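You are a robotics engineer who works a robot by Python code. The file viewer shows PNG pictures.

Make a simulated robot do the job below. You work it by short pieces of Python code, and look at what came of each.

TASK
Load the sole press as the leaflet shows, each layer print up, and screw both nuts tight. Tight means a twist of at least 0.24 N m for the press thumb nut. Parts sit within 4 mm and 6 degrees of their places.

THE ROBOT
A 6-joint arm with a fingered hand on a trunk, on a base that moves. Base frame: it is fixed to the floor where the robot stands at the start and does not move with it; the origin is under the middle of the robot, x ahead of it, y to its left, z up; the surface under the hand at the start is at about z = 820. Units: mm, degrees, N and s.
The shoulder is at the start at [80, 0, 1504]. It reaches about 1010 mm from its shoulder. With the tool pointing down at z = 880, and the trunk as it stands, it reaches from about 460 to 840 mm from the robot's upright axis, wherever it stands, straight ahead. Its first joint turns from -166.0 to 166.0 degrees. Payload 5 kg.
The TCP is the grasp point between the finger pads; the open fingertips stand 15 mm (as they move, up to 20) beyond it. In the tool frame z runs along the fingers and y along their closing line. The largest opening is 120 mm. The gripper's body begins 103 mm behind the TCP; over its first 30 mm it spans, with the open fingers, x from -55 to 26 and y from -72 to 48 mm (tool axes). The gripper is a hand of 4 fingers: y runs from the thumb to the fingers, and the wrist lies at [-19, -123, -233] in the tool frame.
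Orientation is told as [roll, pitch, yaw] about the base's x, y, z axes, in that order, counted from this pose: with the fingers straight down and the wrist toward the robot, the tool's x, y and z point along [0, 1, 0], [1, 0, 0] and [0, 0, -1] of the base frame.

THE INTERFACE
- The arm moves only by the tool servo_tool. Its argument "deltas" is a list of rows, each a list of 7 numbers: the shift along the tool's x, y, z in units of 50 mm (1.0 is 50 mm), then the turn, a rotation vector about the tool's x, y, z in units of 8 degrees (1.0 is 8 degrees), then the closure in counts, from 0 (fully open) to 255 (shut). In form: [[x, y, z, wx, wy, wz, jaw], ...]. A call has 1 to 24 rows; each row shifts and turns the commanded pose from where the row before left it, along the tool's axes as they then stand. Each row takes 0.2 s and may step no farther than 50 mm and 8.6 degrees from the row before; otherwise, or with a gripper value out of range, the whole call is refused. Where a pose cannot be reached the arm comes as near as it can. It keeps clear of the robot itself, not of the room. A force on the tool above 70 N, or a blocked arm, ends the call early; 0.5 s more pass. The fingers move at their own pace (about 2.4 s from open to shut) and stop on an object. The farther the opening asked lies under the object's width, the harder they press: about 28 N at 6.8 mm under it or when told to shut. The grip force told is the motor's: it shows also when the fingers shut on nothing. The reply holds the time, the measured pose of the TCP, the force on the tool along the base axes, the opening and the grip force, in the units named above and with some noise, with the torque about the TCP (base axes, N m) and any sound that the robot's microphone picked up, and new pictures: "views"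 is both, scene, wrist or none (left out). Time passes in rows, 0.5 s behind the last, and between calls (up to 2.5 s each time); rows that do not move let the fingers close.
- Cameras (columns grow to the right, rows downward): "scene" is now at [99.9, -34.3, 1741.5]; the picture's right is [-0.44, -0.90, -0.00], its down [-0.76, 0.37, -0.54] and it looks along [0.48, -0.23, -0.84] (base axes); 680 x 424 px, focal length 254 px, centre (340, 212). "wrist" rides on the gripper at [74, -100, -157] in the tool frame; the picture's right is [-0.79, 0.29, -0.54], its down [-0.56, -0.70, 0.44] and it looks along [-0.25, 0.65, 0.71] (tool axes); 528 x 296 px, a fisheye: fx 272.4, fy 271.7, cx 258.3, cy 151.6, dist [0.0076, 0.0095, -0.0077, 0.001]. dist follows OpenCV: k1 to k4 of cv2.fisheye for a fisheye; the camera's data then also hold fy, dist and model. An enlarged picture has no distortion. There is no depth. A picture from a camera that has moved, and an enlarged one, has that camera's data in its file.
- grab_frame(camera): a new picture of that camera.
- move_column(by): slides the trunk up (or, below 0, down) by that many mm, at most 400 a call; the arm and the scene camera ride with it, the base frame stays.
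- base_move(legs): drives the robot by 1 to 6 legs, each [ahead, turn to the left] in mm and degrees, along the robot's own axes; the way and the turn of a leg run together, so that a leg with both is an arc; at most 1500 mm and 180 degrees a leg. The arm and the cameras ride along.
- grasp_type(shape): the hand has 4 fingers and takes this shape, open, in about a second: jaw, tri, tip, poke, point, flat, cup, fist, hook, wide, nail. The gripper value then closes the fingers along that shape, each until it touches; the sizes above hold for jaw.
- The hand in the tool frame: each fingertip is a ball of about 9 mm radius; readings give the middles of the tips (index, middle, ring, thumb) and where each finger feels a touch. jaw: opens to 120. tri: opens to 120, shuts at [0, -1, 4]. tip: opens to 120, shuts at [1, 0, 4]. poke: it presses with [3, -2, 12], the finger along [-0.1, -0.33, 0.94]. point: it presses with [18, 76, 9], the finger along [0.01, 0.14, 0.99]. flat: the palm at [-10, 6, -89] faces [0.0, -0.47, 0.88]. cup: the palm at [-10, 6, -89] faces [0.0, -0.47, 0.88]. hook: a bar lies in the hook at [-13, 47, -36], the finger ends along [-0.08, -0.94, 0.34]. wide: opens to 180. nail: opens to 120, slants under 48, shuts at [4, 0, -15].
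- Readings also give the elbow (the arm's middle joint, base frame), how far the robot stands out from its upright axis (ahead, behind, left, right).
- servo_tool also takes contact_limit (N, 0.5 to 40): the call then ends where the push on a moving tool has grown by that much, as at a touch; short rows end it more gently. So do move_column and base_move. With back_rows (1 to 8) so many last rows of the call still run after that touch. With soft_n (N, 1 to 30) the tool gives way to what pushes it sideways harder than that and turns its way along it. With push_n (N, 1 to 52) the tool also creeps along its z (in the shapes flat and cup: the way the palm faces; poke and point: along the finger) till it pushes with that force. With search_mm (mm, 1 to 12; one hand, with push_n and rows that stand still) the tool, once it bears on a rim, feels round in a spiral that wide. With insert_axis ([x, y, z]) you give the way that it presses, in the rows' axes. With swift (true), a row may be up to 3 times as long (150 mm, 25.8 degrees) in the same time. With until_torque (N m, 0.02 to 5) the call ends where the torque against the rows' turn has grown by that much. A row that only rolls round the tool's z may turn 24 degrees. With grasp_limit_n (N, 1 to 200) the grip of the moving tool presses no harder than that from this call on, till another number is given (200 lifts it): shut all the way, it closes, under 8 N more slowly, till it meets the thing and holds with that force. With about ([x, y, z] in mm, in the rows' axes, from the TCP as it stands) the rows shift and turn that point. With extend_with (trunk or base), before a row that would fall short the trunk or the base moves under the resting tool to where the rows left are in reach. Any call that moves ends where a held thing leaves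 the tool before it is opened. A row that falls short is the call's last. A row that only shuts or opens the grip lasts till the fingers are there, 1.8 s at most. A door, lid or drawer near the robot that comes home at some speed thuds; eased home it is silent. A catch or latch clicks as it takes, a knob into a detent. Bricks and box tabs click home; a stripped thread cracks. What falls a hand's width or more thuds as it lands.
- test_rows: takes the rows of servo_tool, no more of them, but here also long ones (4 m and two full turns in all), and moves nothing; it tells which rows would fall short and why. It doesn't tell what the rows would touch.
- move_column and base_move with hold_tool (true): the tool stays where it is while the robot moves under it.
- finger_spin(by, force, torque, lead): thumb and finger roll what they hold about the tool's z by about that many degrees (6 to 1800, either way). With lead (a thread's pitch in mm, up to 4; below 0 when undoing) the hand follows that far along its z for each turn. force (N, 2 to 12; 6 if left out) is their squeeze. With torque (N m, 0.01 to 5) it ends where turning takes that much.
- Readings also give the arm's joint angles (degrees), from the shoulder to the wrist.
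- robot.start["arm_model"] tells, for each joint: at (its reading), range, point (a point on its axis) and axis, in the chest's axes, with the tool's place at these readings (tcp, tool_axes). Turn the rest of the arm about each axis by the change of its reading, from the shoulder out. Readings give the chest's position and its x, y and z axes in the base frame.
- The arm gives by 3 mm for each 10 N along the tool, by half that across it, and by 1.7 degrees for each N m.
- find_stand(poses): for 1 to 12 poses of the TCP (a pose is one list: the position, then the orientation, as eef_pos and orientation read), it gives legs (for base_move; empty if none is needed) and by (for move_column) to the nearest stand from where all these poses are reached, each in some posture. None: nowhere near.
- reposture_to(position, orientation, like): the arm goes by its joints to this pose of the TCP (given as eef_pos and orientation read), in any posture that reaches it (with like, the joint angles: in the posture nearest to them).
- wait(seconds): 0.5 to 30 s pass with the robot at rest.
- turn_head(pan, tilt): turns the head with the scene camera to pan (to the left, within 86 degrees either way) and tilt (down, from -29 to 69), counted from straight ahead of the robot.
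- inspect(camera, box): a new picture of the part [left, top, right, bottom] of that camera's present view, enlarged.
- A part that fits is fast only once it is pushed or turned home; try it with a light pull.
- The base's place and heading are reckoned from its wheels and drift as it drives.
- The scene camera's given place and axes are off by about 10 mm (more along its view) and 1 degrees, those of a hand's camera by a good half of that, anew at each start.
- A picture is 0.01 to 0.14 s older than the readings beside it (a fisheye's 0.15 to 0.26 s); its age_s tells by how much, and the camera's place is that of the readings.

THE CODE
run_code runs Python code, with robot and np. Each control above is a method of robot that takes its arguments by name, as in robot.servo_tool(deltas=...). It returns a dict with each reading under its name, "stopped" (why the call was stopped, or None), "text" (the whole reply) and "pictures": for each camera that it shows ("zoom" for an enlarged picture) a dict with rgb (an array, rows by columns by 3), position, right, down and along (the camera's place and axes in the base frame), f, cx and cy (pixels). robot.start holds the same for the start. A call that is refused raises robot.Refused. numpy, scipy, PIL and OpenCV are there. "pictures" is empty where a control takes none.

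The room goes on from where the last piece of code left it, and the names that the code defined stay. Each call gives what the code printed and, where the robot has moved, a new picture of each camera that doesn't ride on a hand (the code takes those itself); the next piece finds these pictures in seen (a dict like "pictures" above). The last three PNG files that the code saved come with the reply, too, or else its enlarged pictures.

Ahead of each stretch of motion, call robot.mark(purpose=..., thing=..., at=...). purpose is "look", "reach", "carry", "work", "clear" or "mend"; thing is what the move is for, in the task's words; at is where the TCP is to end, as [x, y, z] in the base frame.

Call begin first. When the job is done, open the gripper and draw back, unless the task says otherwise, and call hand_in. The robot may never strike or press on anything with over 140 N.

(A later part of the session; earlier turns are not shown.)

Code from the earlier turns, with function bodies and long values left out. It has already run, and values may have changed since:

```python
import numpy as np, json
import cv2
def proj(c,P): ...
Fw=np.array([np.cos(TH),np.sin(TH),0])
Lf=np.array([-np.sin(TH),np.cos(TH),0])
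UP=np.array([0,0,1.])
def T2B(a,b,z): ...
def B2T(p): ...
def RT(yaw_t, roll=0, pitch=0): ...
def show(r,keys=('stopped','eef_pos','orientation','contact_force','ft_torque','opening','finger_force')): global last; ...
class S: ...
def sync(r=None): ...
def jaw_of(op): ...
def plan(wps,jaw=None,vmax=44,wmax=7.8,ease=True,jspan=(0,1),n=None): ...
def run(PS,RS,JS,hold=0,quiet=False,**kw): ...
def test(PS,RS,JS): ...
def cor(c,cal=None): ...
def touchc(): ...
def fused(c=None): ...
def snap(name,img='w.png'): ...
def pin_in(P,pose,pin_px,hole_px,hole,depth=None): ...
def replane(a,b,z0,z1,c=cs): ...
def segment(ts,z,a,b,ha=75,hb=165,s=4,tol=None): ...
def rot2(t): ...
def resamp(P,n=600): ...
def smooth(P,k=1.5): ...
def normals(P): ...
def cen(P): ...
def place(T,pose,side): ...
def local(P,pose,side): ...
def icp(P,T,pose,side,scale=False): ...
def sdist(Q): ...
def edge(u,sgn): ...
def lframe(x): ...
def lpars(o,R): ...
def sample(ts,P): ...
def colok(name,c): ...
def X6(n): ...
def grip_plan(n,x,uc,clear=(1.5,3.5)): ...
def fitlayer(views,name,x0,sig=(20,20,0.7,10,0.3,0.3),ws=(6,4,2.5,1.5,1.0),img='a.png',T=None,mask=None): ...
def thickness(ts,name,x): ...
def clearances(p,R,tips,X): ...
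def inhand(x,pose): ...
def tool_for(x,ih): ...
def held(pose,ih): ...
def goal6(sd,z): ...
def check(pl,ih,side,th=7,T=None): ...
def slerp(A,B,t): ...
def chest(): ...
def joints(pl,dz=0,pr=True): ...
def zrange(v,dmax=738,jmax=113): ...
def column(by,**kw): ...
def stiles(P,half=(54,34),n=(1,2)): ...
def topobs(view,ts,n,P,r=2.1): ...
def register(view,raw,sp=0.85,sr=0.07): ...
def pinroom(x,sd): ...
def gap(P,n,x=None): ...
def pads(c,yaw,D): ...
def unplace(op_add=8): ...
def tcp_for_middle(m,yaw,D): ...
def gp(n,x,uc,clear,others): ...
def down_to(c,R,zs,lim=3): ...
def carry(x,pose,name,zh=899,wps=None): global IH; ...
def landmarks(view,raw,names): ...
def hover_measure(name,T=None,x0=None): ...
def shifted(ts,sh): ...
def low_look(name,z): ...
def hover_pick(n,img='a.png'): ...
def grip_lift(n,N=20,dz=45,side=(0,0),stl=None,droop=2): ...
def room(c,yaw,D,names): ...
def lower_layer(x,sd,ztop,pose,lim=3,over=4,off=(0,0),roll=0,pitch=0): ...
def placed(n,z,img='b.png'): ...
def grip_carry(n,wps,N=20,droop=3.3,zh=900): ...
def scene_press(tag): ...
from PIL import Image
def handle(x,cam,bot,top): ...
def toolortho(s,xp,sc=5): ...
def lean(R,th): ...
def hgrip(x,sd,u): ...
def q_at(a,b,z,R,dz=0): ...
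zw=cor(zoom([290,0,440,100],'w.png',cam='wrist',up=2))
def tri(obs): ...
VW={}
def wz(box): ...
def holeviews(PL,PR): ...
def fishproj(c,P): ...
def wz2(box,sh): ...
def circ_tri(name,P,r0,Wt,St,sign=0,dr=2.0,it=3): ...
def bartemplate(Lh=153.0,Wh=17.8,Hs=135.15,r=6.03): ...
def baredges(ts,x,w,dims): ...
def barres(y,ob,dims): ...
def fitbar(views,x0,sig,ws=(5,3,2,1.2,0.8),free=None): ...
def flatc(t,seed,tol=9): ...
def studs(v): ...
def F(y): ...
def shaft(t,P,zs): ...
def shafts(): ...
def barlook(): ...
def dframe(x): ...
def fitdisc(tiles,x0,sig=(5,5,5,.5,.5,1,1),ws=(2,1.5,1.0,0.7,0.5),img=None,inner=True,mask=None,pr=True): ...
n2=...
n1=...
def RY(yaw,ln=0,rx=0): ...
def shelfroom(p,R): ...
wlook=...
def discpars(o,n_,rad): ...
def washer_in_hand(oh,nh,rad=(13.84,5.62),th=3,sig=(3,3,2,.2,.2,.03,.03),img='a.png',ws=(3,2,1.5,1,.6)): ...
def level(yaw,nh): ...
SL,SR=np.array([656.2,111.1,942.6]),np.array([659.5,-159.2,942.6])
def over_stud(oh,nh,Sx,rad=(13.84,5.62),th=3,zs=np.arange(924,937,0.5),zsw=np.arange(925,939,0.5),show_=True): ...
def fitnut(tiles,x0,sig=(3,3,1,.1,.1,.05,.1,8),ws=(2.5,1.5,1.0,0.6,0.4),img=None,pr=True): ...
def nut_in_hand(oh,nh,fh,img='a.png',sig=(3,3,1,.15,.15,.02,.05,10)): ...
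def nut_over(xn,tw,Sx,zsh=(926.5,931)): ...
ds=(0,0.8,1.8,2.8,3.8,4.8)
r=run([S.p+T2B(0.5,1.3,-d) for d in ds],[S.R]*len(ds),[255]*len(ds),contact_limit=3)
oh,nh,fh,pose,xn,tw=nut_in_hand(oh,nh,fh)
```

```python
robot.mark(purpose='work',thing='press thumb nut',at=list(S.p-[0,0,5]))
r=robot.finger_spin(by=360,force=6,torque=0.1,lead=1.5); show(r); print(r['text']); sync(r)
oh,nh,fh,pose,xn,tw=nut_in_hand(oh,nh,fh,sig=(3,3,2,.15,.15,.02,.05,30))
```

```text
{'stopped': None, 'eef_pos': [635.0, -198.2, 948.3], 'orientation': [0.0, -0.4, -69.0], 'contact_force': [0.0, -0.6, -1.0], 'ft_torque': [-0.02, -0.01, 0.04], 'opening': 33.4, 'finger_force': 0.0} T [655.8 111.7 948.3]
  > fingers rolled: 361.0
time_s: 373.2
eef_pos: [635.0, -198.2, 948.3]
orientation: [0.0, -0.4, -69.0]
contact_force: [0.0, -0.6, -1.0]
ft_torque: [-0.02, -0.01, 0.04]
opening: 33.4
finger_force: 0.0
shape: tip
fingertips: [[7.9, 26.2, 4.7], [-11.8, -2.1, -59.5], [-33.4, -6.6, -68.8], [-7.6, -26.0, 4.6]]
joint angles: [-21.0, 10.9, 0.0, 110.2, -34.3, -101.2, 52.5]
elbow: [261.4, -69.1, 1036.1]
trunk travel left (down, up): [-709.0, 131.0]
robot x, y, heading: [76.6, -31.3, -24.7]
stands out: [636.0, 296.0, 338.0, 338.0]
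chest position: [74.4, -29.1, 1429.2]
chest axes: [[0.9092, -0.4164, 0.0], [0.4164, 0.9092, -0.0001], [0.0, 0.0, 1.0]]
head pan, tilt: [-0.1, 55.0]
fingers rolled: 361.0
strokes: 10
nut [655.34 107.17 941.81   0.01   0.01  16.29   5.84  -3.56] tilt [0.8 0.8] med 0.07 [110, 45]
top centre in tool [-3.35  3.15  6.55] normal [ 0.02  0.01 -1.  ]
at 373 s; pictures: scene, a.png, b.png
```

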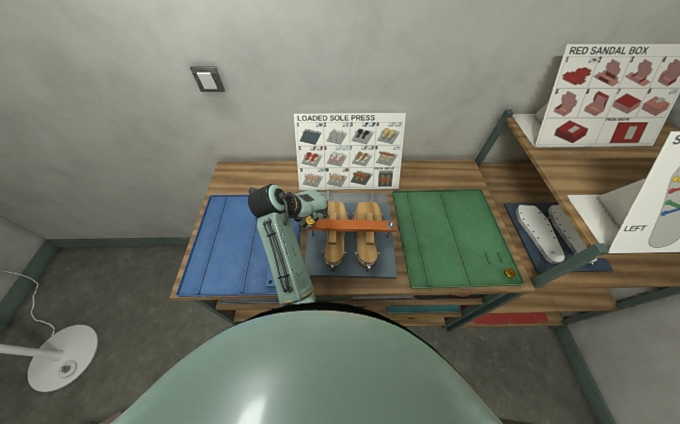

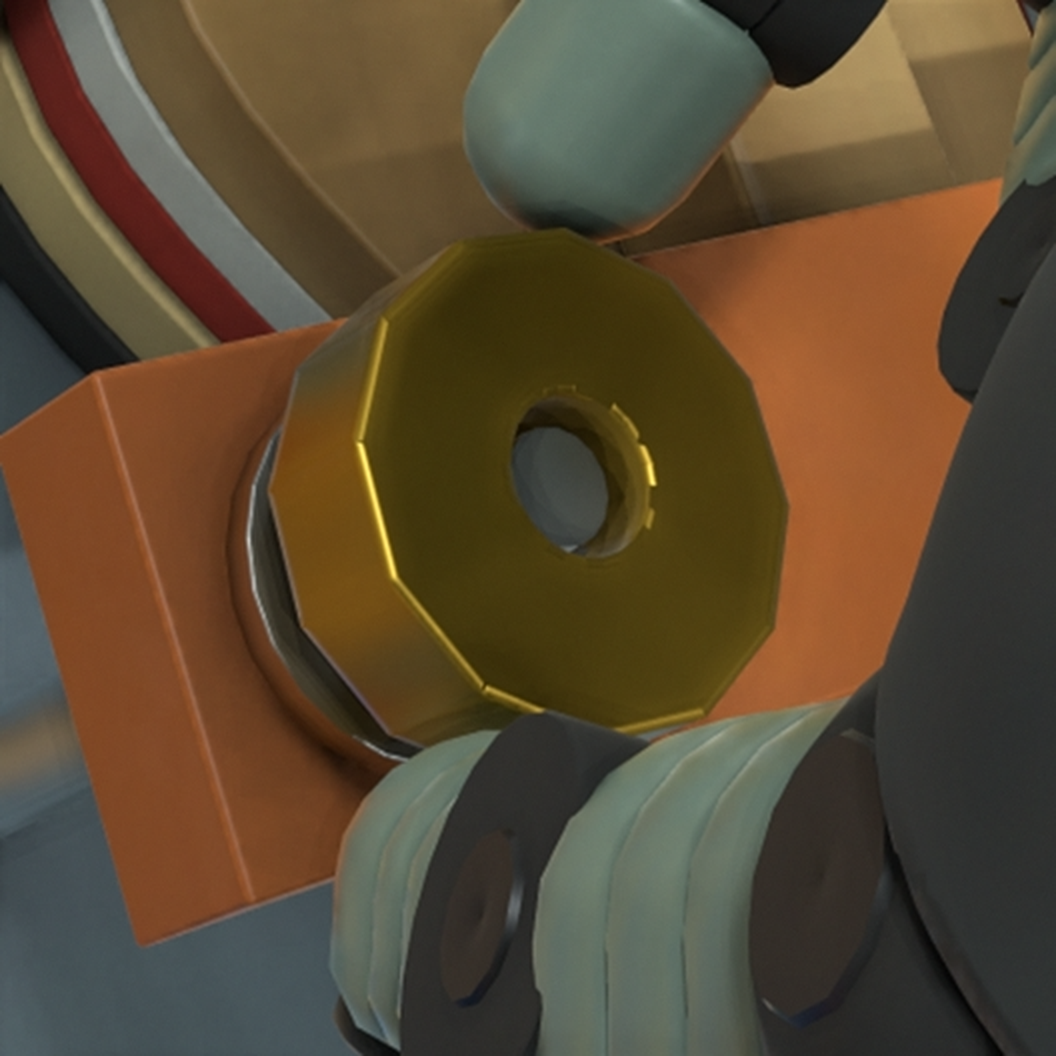

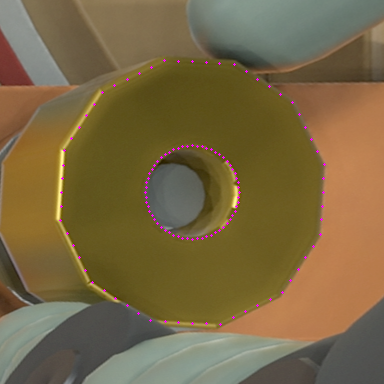

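```python
def sideview(t,c0,z0=952,z1=915,rad=17,sc=12):
    """picture on the upright plane through the stud's axis, square to the view"""
    C=B2T(t['position']); v=np.r_[(C[:2]-c0),0]; v/=np.linalg.norm(v); n3=np.array([-v[1],v[0],0])
    Z,D=np.meshgrid(np.arange(z0,z1,-1/sc),np.arange(-22,22,1/sc),indexing='ij'); X=np.r_[c0,0]+D[...,None]*n3+rad*v+Z[...,None]*[0,0,1]
    uv=proj(t,X@np.array([Fw,Lf,UP])).astype(np.float32); im=cv2.remap(t['rgb'],uv[...,0],uv[...,1],cv2.INTER_CUBIC); im=(255*(im/255.)**0.7).astype(np.uint8)
    for z_ in range(int(z0),int(z1),-2): cv2.line(im,(0,int((z0-z_)*sc)),(10,int((z0-z_)*sc)),(0,255,0),1); cv2.putText(im,str(z_),(12,int((z0-z_)*sc)+4),0,0.4,(0,255,0),1)
    im[::4,im.shape[1]//2]=(255,0,255); return im
def nut_height(Sx,zg,az,zs=943.5):
    tw,pose=wlook(np.r_[Sx[:2],zg-8],36); ts=cor(stiles([T2B(Sx[0],Sx[1],zg-8)],half=(20,12))[0]); I=[];J_=[]; out=[]
    for t in(tw,ts):
        best=None
        for a0 in(az,az+10,az+20):
            K=[]; x=fitnut([t],np.r_[Sx[:2],zg,0,0,16.3,5.6,a0],sig=(3,3,.01,.002,.002,.3,.4,8),ws=(3,2,1.5,1,.6),img=K,pr=False)
            if best is None or abs(x[7]-a0)<best[0]: best=(abs(x[7]-a0),x,K[0])
        x=best[1]; I.append(best[2]); C=B2T(t['position']); v=(C[:2]-x[:2]); k=np.linalg.norm(v)/(C[2]-zg); v/=np.linalg.norm(v)
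        c0=x[:2]; o=T2B(*x[:3])
        def mask(ti,X,k_): 
            d=X-t['position']; q=t['position']+d*((zg-t['position'][2])/d[:,2])[:,None]; return (np.linalg.norm(q-o,axis=1)<4.9)|(zg<zs)
        s_=fitdisc([t],np.r_[c0,zs,0,0,4.0,1],sig=(3,3,.01,.001,.001,.05,.1),ws=(2,1.2,.8,.5),inner=False,mask=mask,img=J_,pr=False)
        h=zg+((x[:2]-s_[:2])@v)/-k*1.0; print('nut centre',x[:2],'flat',x[7].round(1),'stud top',s_[:2],'-> nut top z',round(h,2)); out.append((h,s_[:2],t))
    Image.fromarray(np.hstack([np.pad(i,((0,384-i.shape[0]),(0,0),(0,0))) for i in I+J_])).save('b.png')
    Image.fromarray(np.hstack([sideview(t,c_) for h,c_,t in out])).save('a.png'); return out
o_=nut_height(np.array([655.3,110.8]),947.3,-4)
```

```text
nut centre [654.68 111.52] flat -3.7 stud top [654.68 110.99] -> nut top z 946.66
nut centre [654.95 110.71] flat -3.7 stud top [656.01 110.99] -> nut top z 945.64
at 373 s; pictures: b.png, a.png
```

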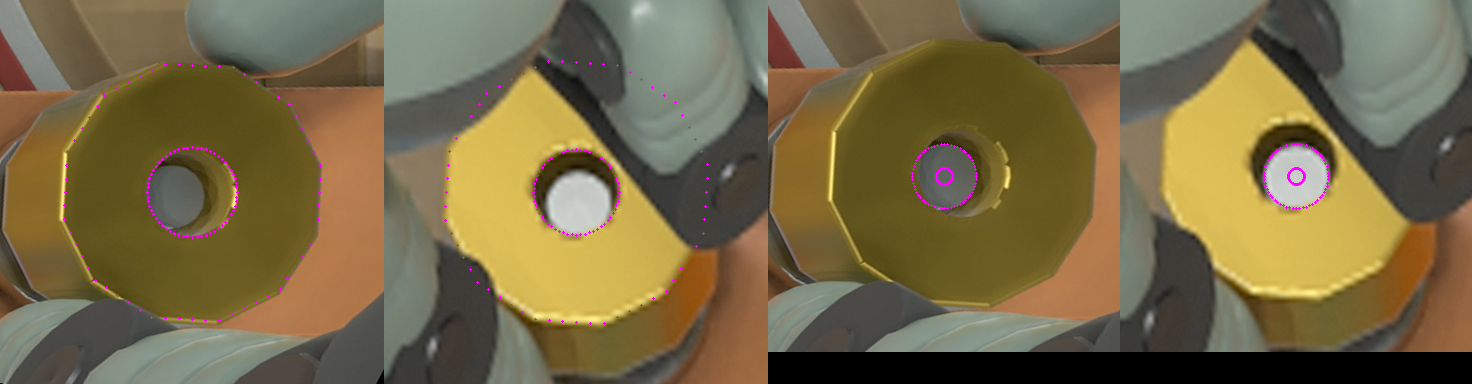

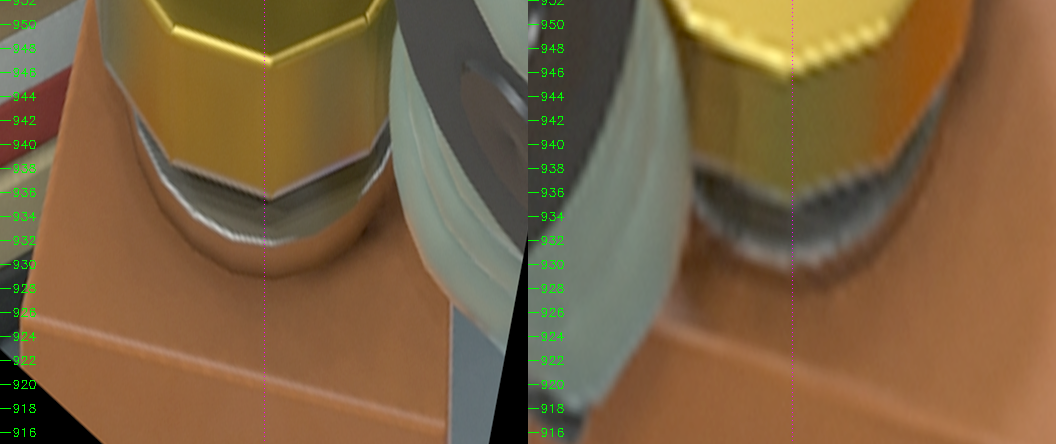

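```python
u,v=proj(zw,T2B(535,-540,832)); print(u,v)
a_=Image.fromarray(zw['rgb']).crop((int(u-45),int(v-45),int(u+45),int(v+45))).resize((720,720),Image.LANCZOS); a_=Image.fromarray((255*(np.array(a_)/255.)**0.7).astype(np.uint8)); a_.save('a.png')
c=robot.grab_frame(camera='wrist')['pictures']['wrist']; print(fishproj(c,T2B(540,-568,832))); Image.fromarray(c['rgb']).resize((1056,592),Image.LANCZOS).save('w.png')
ims=[]
for t_ in(VW['p38'][1],VW['p39'][1],VW['s38'][1]):
    ims.append(sideview(t_,n2[:2],z0=846,z1=812,rad=16.6))
Image.fromarray(np.hstack(ims)).save('b.png')
```

```text
158.80567867753246 335.2221350919576
[431.64 209.58]
at 373 s; pictures: a.png, w.png, b.png
```

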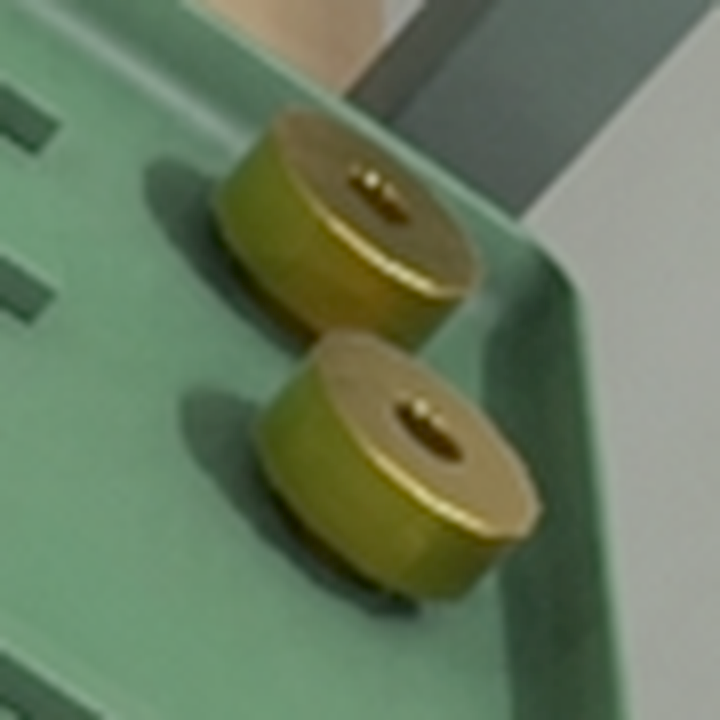

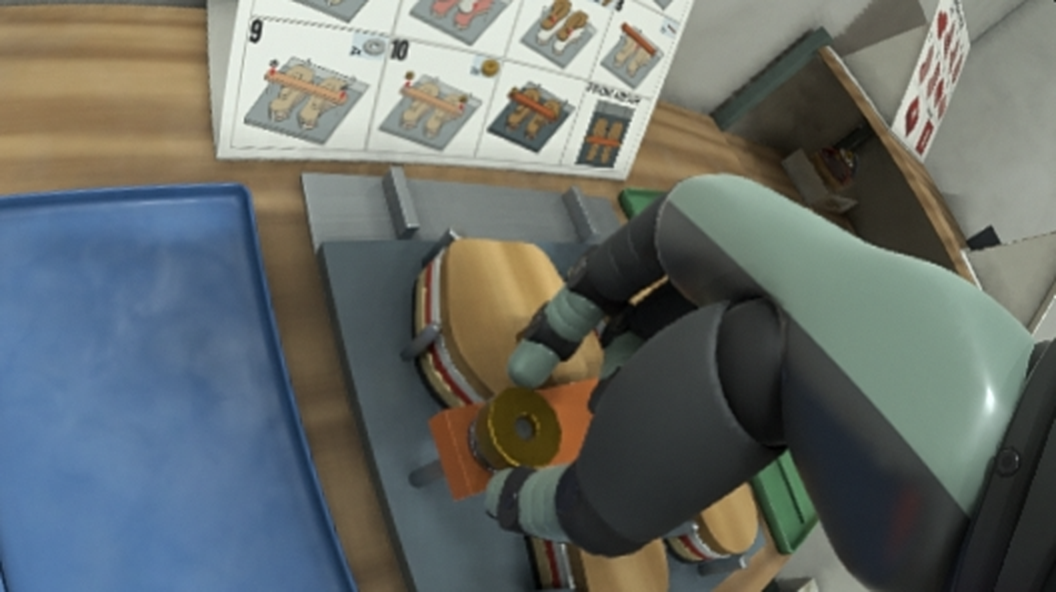

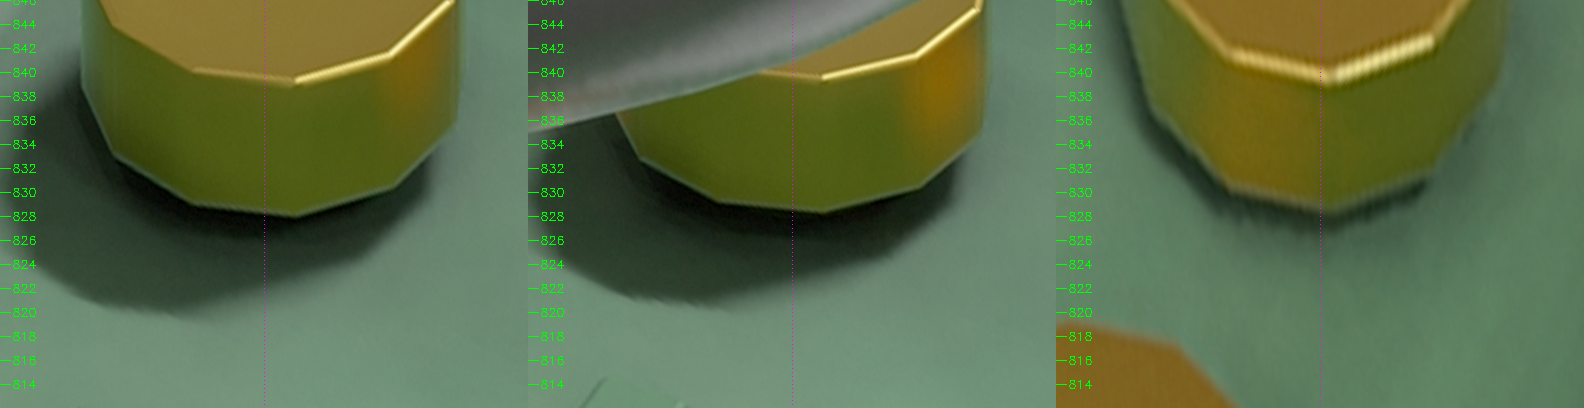

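```python
r=robot.finger_spin(by=690,force=6,torque=0.1,lead=1.5); show(r); sync(r); print([l for l in r['text'].split('\n') if any(w in l for w in('stroke','stop','rolled','sound'))])
o_=nut_height(np.array([655.3,110.8]),944.0,-4)
Image.fromarray(o_[0][2]['rgb']).resize((1056,1056),Image.LANCZOS).save('w.png')
```

```text
{'stopped': None, 'eef_pos': [636.4, -198.6, 944.9], 'orientation': [0.0, -0.4, -69.0], 'contact_force': [0.1, -0.8, -0.5], 'ft_torque': [0.0, 0.0, -0.01], 'opening': 30.6, 'finger_force': 0.0} T [657.2 112.  944.9]
  > fingers rolled: 691.0
['fingers rolled: 691.0', 'strokes: 19']
nut centre [655.8  111.31] flat 18.5 stud top [656.1  110.18] -> nut top z 942.55
nut centre [654.7  110.78] flat 6.4 stud top [655.91 111.02] -> nut top z 942.12
at 413 s; pictures: scene, b.png, a.png, w.png
```

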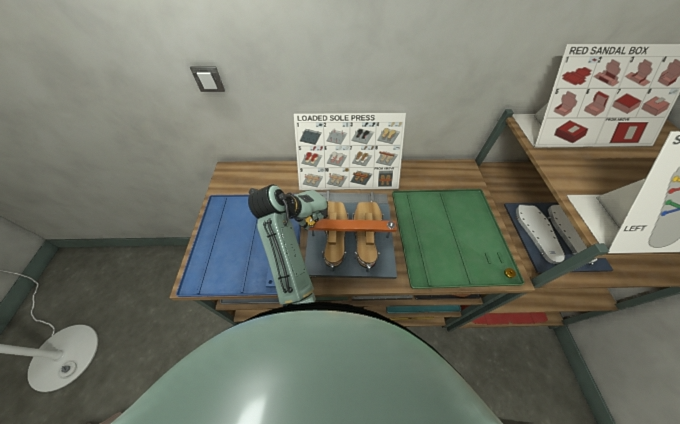

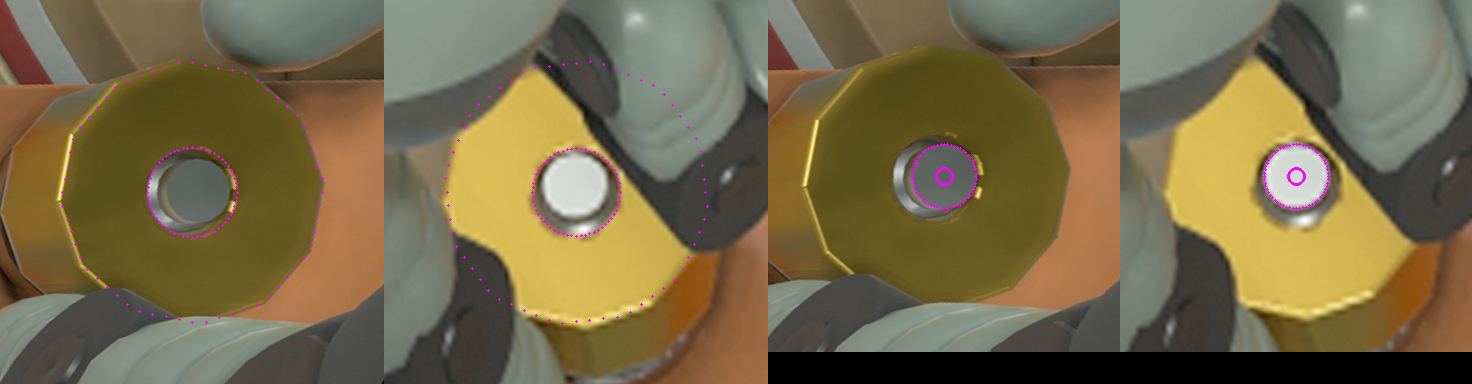

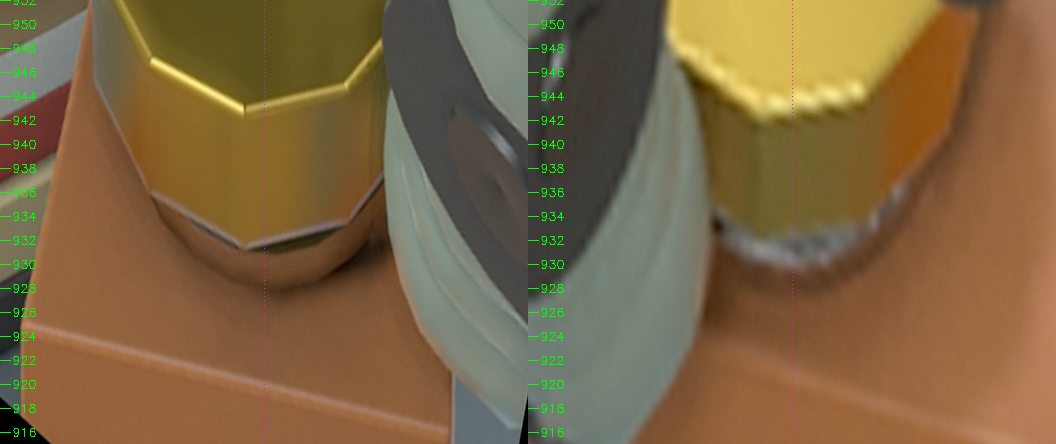

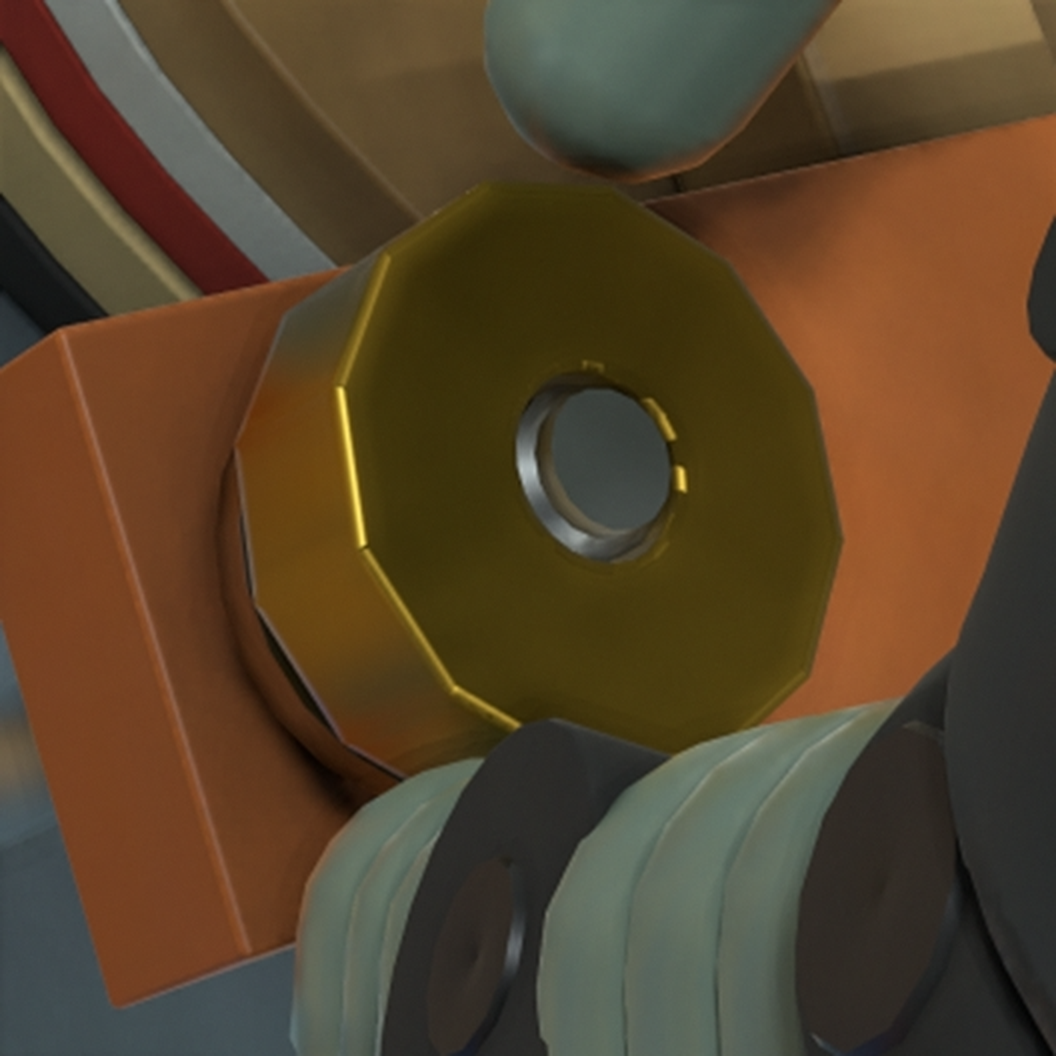

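```python
import inspect
print(B2T(S.p), S.jaw, n1, n2, SL, SR)
print(last['text'] if isinstance(last,dict) else last)
```

```text
[657.2  111.97 944.9 ] 255.0 [ 530.67 -514.45  839.74    0.01   -0.     16.23    5.37] [ 540.04 -567.98  839.74    0.01   -0.02   16.33    5.24] [656.2 111.1 942.6] [ 659.5 -159.2  942.6]
time_s: 413.4
eef_pos: [636.4, -198.6, 944.9]
orientation: [0.0, -0.4, -69.0]
contact_force: [0.1, -0.8, -0.5]
mean force: [-0.92, 1.52, 0.0]
ft_torque: [0.0, 0.0, -0.01]
opening: 30.6
finger_force: 0.0
shape: tip
fingertips: [[8.8, 25.9, 5.1], [-10.7, -3.5, -60.8], [-32.6, -8.3, -69.0], [-9.0, -25.2, 4.1]]
joint angles: [-21.0, 10.8, 0.0, 109.9, -34.2, -100.7, 52.8]
elbow: [260.5, -69.3, 1037.1]
trunk travel left (down, up): [-709.0, 131.0]
robot x, y, heading: [76.6, -31.3, -24.7]
stands out: [638.0, 296.0, 338.0, 338.0]
chest position: [74.3, -29.2, 1429.2]
chest axes: [[0.9092, -0.4165, 0.0], [0.4165, 0.9092, 0.0], [0.0, 0.0, 1.0]]
head pan, tilt: [-0.1, 55.0]
fingers rolled: 691.0
strokes: 19
at 413 s; pictures: none, as the robot has not moved
```

```python
c=robot.grab_frame(camera='scene')['pictures']['scene']; Image.fromarray(c['rgb']).resize((1360,848),Image.LANCZOS).save('a.png')
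w=robot.grab_frame(camera='wrist')['pictures']['wrist']; Image.fromarray(w['rgb']).resize((1056,592),Image.LANCZOS).save('b.png')
```

```text
at 413 s; pictures: a.png, b.png
```

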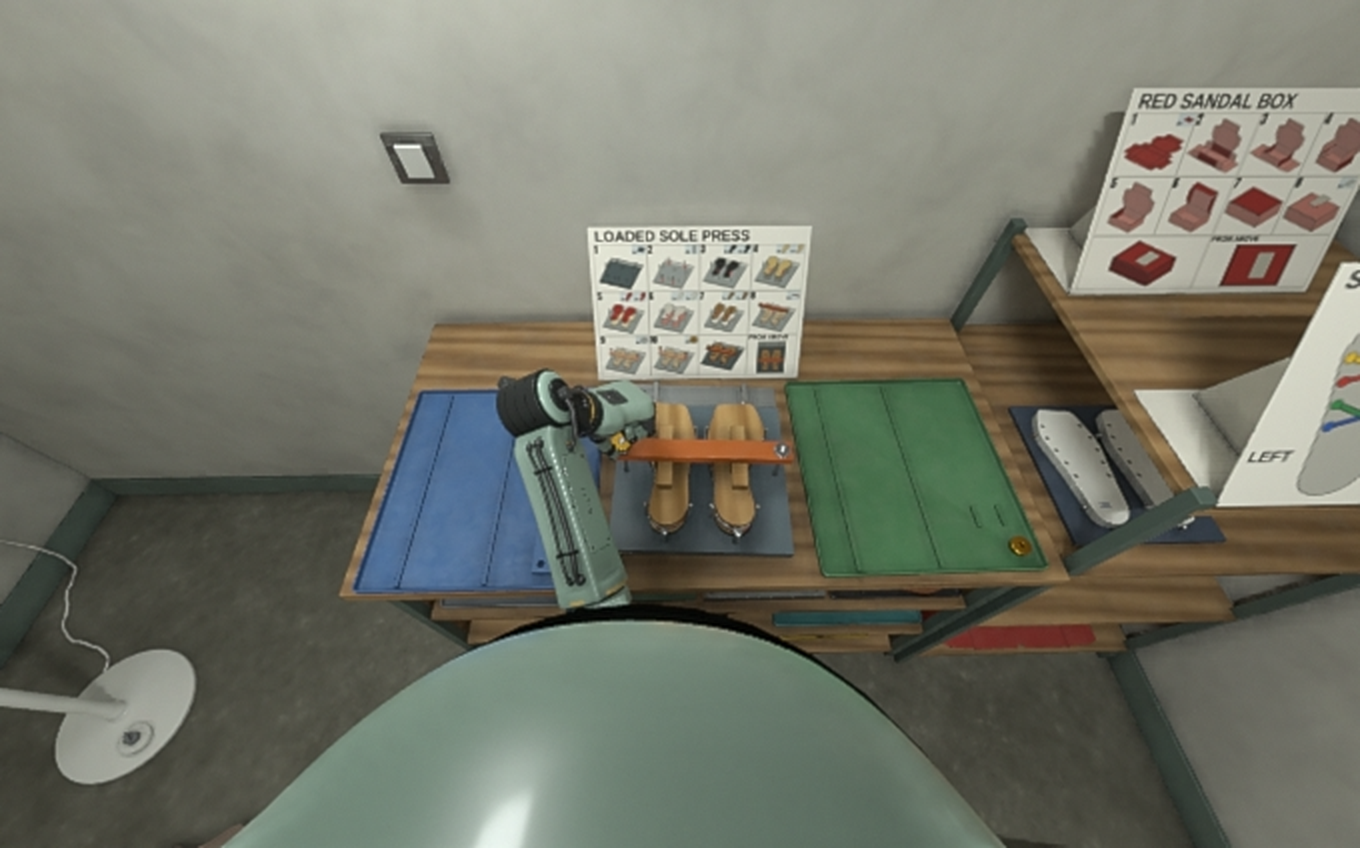

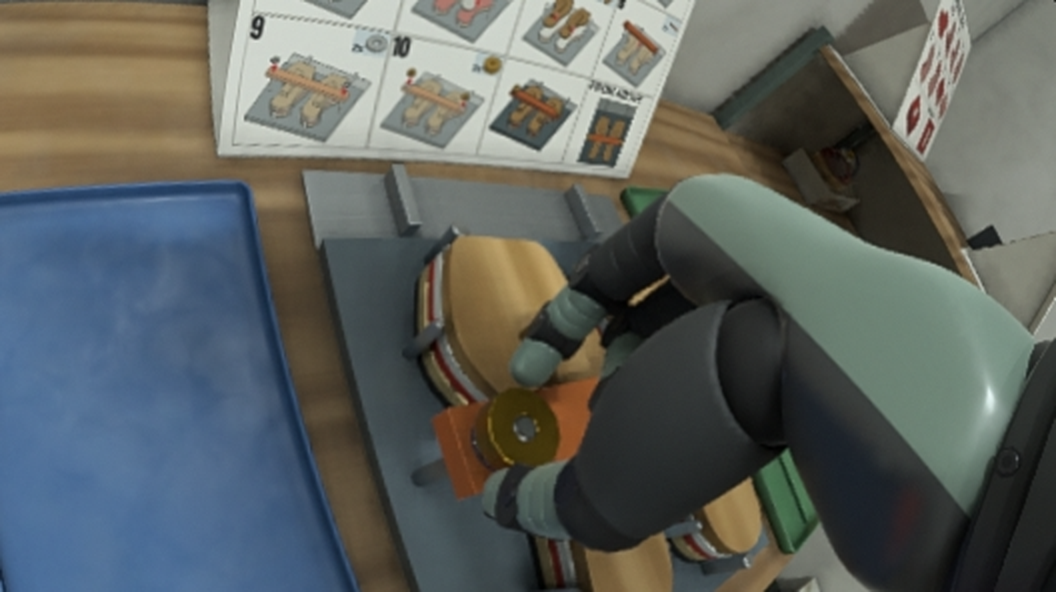

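```python
S.jaw=jaw_of(36)
c2=np.array(n2[:2]); print(n2)
for yw in(-10,-15,-19,-25):
    R=RT(yw); print(yw,q_at(*c2,871,R),q_at(*c2,840,R),shelfroom(T2B(*c2,871),R),shelfroom(T2B(*c2,840),R))
R2=RT(-19)
p0=B2T(S.p)
wps=[(T2B(p0[0],p0[1],972),S.R),(T2B(635,30,990),RT(-39)),(T2B(580,-250,975),RT(-28)),(T2B(547,-500,905),RT(-20)),(T2B(*c2,871),R2)]
pl=plan(wps,jaw=jaw_of(38))
print(len(pl[0])); print(np.array([B2T(p) for p in pl[0]]).round())
joints(pl); print(test(*pl))
print([shelfroom(p,R)['hand'] for p,R in zip(pl[0],pl[1])][-8:])
z=stiles([T2B(*c2,835)],half=(40,26))[0]; Image.fromarray(z['rgb']).save('a.png')
```

```text
[ 540.04 -567.98  839.74    0.01   -0.02   16.33    5.24]
-10 (array([ 68.,  40.,  50.,  32., -70., -62.]), np.float64(0.0)) (array([ 68.,  41.,  42.,  33., -65., -65.]), np.float64(0.0)) {'hand': np.float64(17.0), 'wrist_axis': np.float64(66.0)} {'hand': np.float64(17.0), 'wrist_axis': np.float64(66.0)}
-15 (array([ 68.,  38.,  54.,  30., -69., -56.]), np.float64(0.0)) (array([ 68.,  39.,  47.,  31., -64., -59.]), np.float64(0.0)) {'hand': np.float64(17.0), 'wrist_axis': np.float64(71.0)} {'hand': np.float64(17.0), 'wrist_axis': np.float64(71.0)}
-19 (array([ 68.,  36.,  57.,  28., -68., -51.]), np.float64(0.0)) (array([ 68.,  37.,  50.,  29., -63., -54.]), np.float64(0.0)) {'hand': np.float64(16.0), 'wrist_axis': np.float64(75.0)} {'hand': np.float64(16.0), 'wrist_axis': np.float64(75.0)}
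-25 (array([ 67.,  34.,  60.,  25., -66., -44.]), np.float64(0.0)) (array([ 67.,  35.,  54.,  26., -61., -46.]), np.float64(0.0)) {'hand': np.float64(14.0), 'wrist_axis': np.float64(80.0)} {'hand': np.float64(14.0), 'wrist_axis': np.float64(80.0)}
19
[[ 657.  112.  968.]
 [ 648.   79.  986.]
 [ 637.   39.  990.]
 [ 628.   -1.  990.]
 [ 619.  -42.  989.]
 [ 610.  -83.  987.]
 [ 602. -124.  985.]
 [ 594. -165.  982.]
 [ 587. -207.  979.]
 [ 580. -248.  975.]
 [ 574. -289.  970.]
 [ 568. -329.  961.]
 [ 563. -369.  951.]
 [ 558. -409.  938.]
 [ 553. -448.  924.]
 [ 548. -487.  910.]
 [ 544. -526.  894.]
 [ 541. -555.  878.]
 [ 540. -568.  871.]]
j6 [-104 -105 -104 -102 -100  -97  -95  -94  -92  -91  -90  -89  -87  -85  -82  -79  -75  -70  -68] elbow min 57.0 err 0.0
every row is in reach
fingertips at the last pose, as now bent (base frame): [[245.0, -766.0, 865.0], [211.0, -756.0, 929.0], [193.0, -768.0, 938.0], [200.0, -736.0, 866.0]]
[np.float64(247.0), np.float64(207.0), np.float64(168.0), np.float64(129.0), np.float64(91.0), np.float64(53.0), np.float64(24.0), np.float64(16.0)]
at 413 s; pictures: scene, a.png
```

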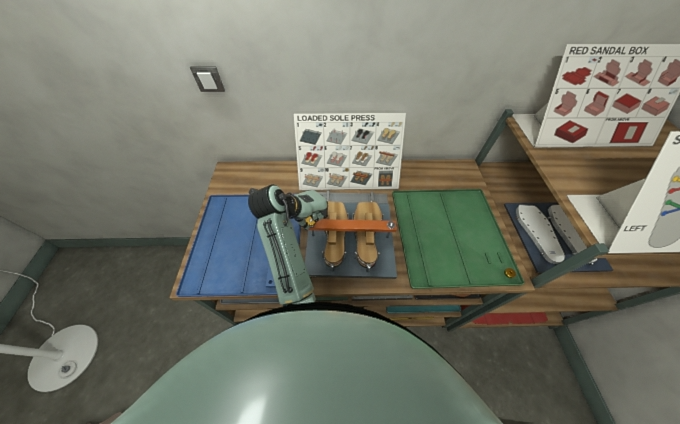

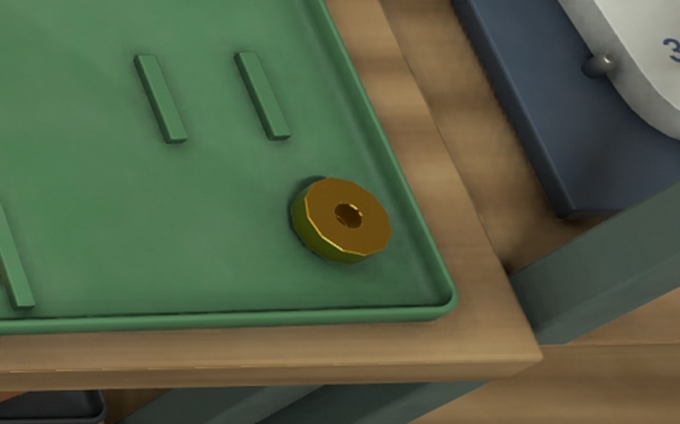

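```python
S.jaw=jaw_of(40)
robot.mark(purpose='reach',thing='second press thumb nut',at=T2B(*c2,840.3).tolist())
ex=B2T(R2[:,0]); hov=np.r_[c2,876]+12*ex
wps=[(T2B(p0[0],p0[1],957),S.R),(T2B(p0[0],p0[1],972),S.R),(T2B(635,30,990),RT(-39)),(T2B(580,-250,975),RT(-28)),(T2B(549,-490,908),RT(-20)),(T2B(*hov),R2)]
pl=plan(wps,jaw=jaw_of(38),jspan=(0.3,0.6))
PS,RS,JS=pl
PS=[T2B(p0[0],p0[1],951)]+PS; RS=[S.R]+RS; JS=[jaw_of(40)]+JS
print(np.array([B2T(p) for p in PS]).round()[:4])
r=run(PS,RS,JS)
print(r['fingertips'],r['chest position'])
t,pose=wlook(n2[:3]-[0,0,5],40); Image.fromarray(t['rgb']).resize((800,800),Image.LANCZOS).save('a.png')
I=[]; x=fitnut([t],np.r_[n2[:3],0,0,16.29,5.3,-11],sig=(3,3,.3,.01,.01,.05,.3,8),img=I); Image.fromarray(I[0]).save('b.png')
print(B2T(pose[0]))
z=stiles([T2B(530,-600,930)],half=(90,60))[0]; Image.fromarray(z['rgb']).save('c.png')
```

```text
[[657. 112. 951.]
 [657. 112. 969.]
 [647.  77. 986.]
 [636.  35. 990.]]
{'stopped': None, 'eef_pos': [230.6, -740.4, 874.2], 'orientation': [0.3, -0.1, -46.0], 'contact_force': [0.5, -0.2, 0.3], 'ft_torque': [0.04, -0.02, 0.0], 'opening': 39.5, 'finger_force': 0.0} T [ 541.6 -555.   874.2]
  off command by [-1.36  2.51 -1.8 ]
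[[1.4, 27.5, 5.7], [-11.8, -3.4, -55.9], [-33.1, -7.9, -64.4], [0.8, -29.2, 3.1]] [74.1, -29.3, 1429.2]
nut [ 541.22 -567.97  839.71    0.     -0.02   16.28    5.33  -10.67] tilt [ 0.1 -1.1] med 0.08 [70, 43]
[ 542.57 -555.1   874.83]
at 418 s; pictures: scene, a.png, b.png, c.png
```

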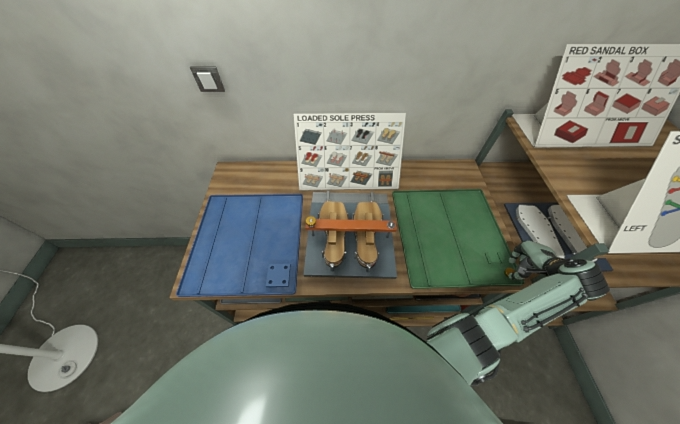

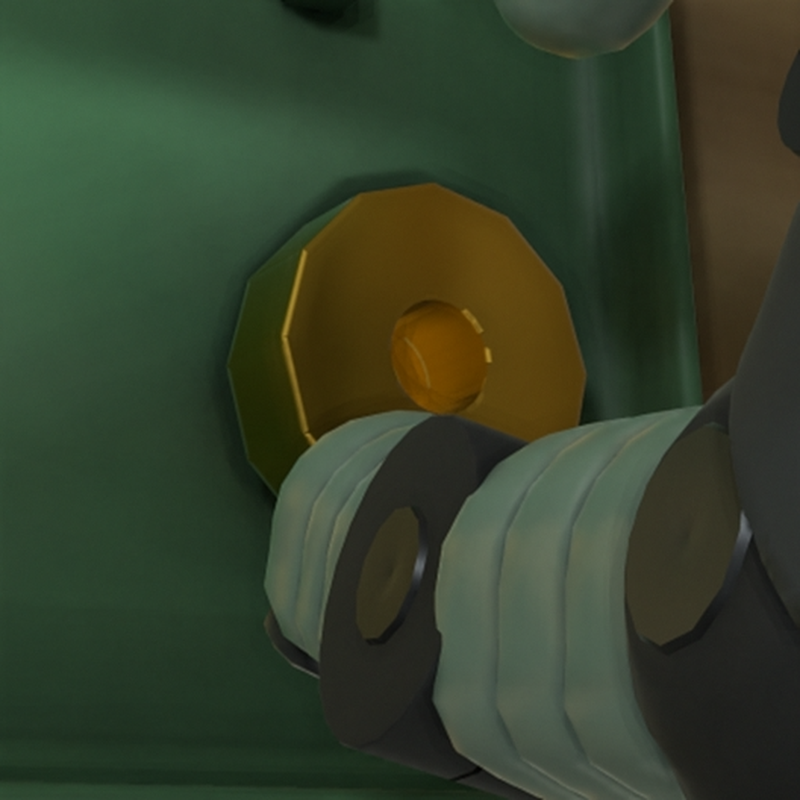

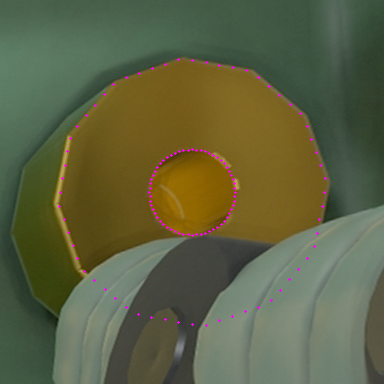

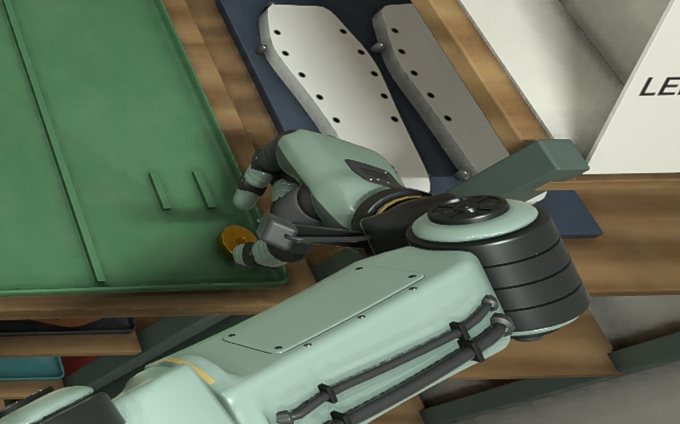

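```python
n2w=x.copy(); R2=RT(-15)
mid=B2T(R2@[1.0,-0.85,0]); c2=x[:2]-mid[:2]; print(c2)
cmd=c2+[0.5,-0.7]
PS=[T2B(*(cmd+[1,4]),868),T2B(*cmd,860),T2B(*cmd,853)]
r=run(PS,[RT(-16.5),R2,R2],[jaw_of(38)]*3,contact_limit=4)
t,pose=wlook(n2w[:3]-[0,0,5],42); Image.fromarray(t['rgb']).resize((800,800),Image.LANCZOS).save('a.png')
I=[]; x=fitnut([t],np.r_[n2w[:3],0,0,16.29,5.3,-11],sig=(3,3,.3,.01,.01,.05,.3,8),img=I); Image.fromarray(I[0]).save('b.png')
p,R=pose; print(B2T(p),'nut in tool',R.T@(T2B(*x[:3])-p),r['fingertips'])
```

```text
[ 541.78 -569.16]
{'stopped': None, 'eef_pos': [223.6, -754.7, 852.2], 'orientation': [0.2, -0.1, -42.0], 'contact_force': [-0.1, -0.3, 0.7], 'ft_torque': [-0.01, 0.01, -0.01], 'opening': 39.5, 'finger_force': 0.0} T [ 541.9 -570.9  852.2]
nut [ 540.07 -568.44  839.53    0.01   -0.02   16.23    5.6   -10.68] tilt [ 0.7 -1.1] med 0.11 [96, 55]
[ 541.34 -570.88  852.53] nut in tool [ 1.99 -1.86 13.  ] [[1.4, 27.5, 5.7], [-11.8, -3.4, -55.9], [-33.1, -7.9, -64.4], [0.8, -29.2, 3.1]]
at 419 s; pictures: scene, a.png, b.png
```

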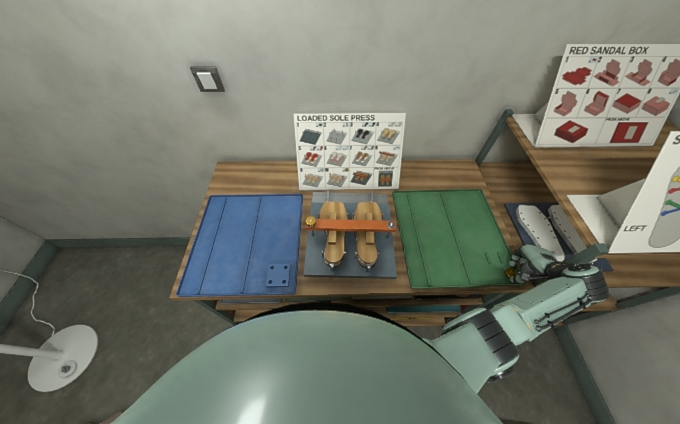

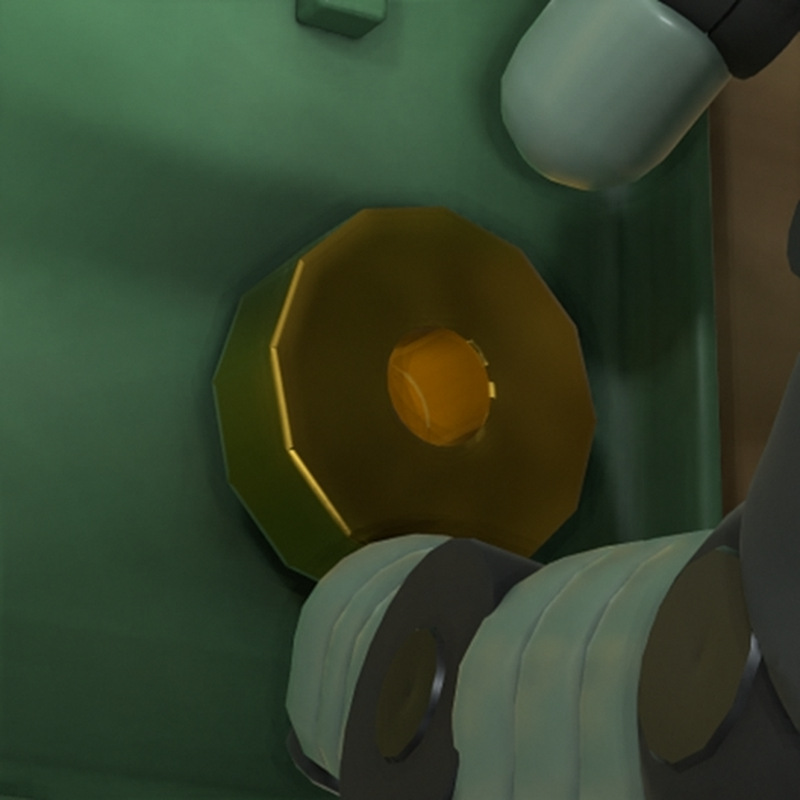

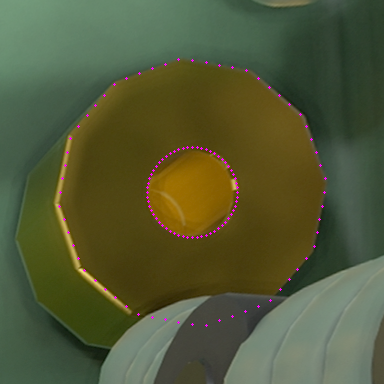

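```python
cmd2=B2T(S.p+R2@[0.8,-0.5,0])[:2]
r=down_to(cmd2,R2,[847,843,840.8],lim=3)
t,pose=wlook(n2w[:3]-[0,0,5],42); Image.fromarray(t['rgb']).resize((800,800),Image.LANCZOS).save('a.png')
I=[]; x=fitnut([t],np.r_[n2w[:3],0,0,16.29,5.3,-11],sig=(3,3,.3,.01,.01,.05,.3,8),img=I); Image.fromarray(I[0]).save('b.png')
p,R=pose; print(B2T(p),'nut in tool',R.T@(T2B(*x[:3])-p),r['fingertips'])
```

```text
{'stopped': None, 'eef_pos': [223.9, -751.9, 840.2], 'orientation': [0.2, -0.1, -42.0], 'contact_force': [1.1, -1.0, 0.9], 'ft_torque': [0.05, 0.04, 0.01], 'opening': 39.3, 'finger_force': 0.0} T [ 540.9 -568.3  840.2]
  > touch: [-, -, -, [-3.1, -39.1, 5.8]]
z 840.7741773872785
nut [ 538.67 -567.21  839.56    0.01   -0.03   16.25    5.6   -10.88] tilt [ 0.5 -1.6] med 0.12 [116, 58]
[ 540.46 -568.94  840.77] nut in tool [ 1.19 -2.17  1.22] [[1.4, 27.5, 5.7], [-11.8, -3.4, -55.9], [-33.1, -7.9, -64.4], [0.8, -29.2, 3.1]]
at 420 s; pictures: scene, a.png, b.png
```

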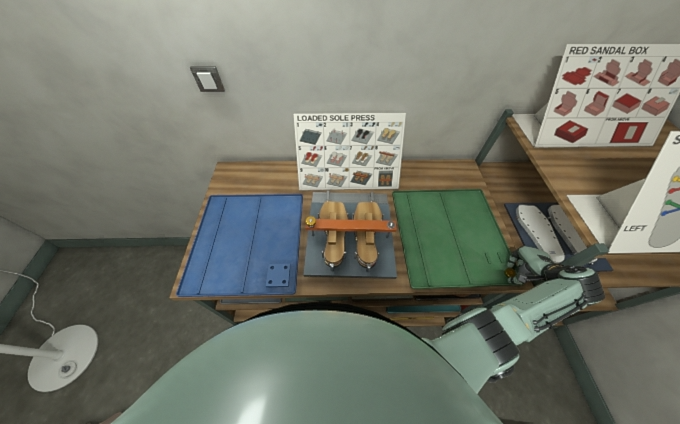

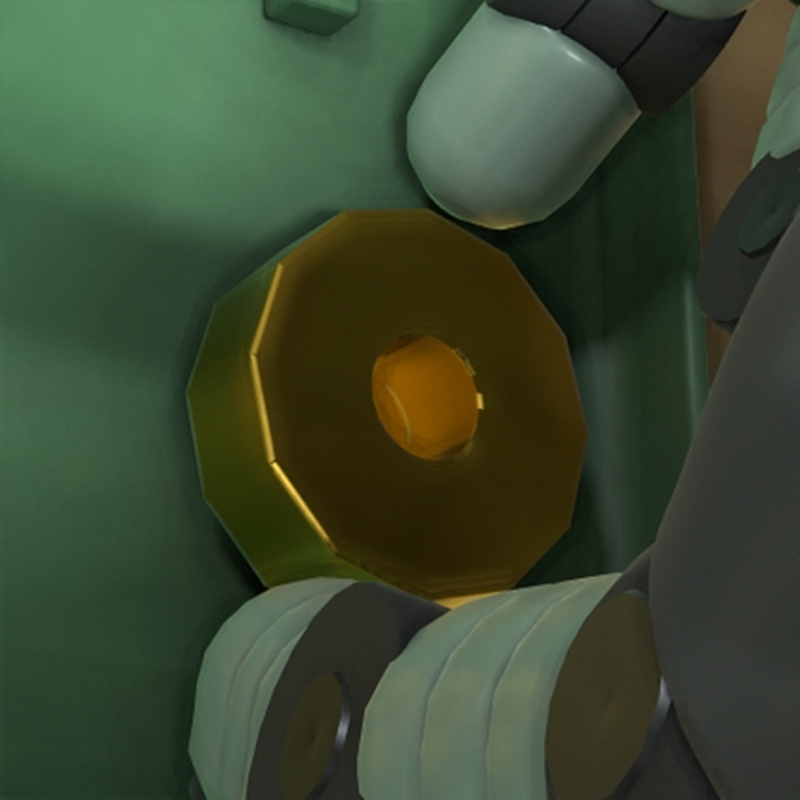

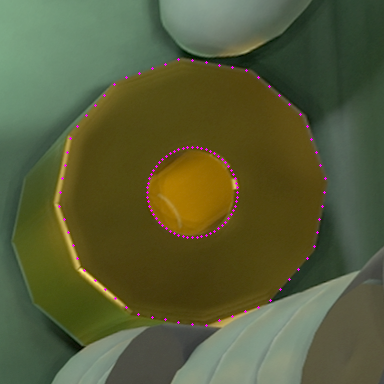

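```python
r=run([S.p],[S.R],[255],hold=2,grasp_limit_n=10)
print(r['fingertips'])
if 28<r['opening']<35:
    robot.mark(purpose='carry',thing='second press thumb nut',at=T2B(SR[0],SR[1],949).tolist())
    p0=S.p.copy(); r=run([p0+[0,0,5],p0+[0,0,13],p0+[0,0,24]],[S.R]*3,[255]*3)
    oh=np.array([0.5,-1,1.2]); nh=np.array([0,0,-1.]); fh=R2.T@T2B(np.cos(np.radians(-10.8)),np.sin(np.radians(-10.8)),0)
    oh,nh,fh,pose,xn,tw=nut_in_hand(oh,nh,fh)
    print(r['fingertips'])
```

```text
{'stopped': None, 'eef_pos': [223.7, -752.1, 840.0], 'orientation': [0.2, -0.1, -42.0], 'contact_force': [-0.1, -0.3, -0.6], 'ft_torque': [0.01, 0.0, -0.04], 'opening': 26.8, 'finger_force': 10.0} T [ 540.8 -568.6  840. ]
  > touch: [[1.2, 16.1, 5.1], -, -, [0.3, -16.6, 3.1]]
  off command by [-0.93  0.91 -0.8 ]
[[0.7, 21.8, 5.6], [-12.1, -3.6, -62.7], [-33.5, -8.4, -72.4], [0.4, -23.1, 2.7]]
at 422 s; pictures: scene
```

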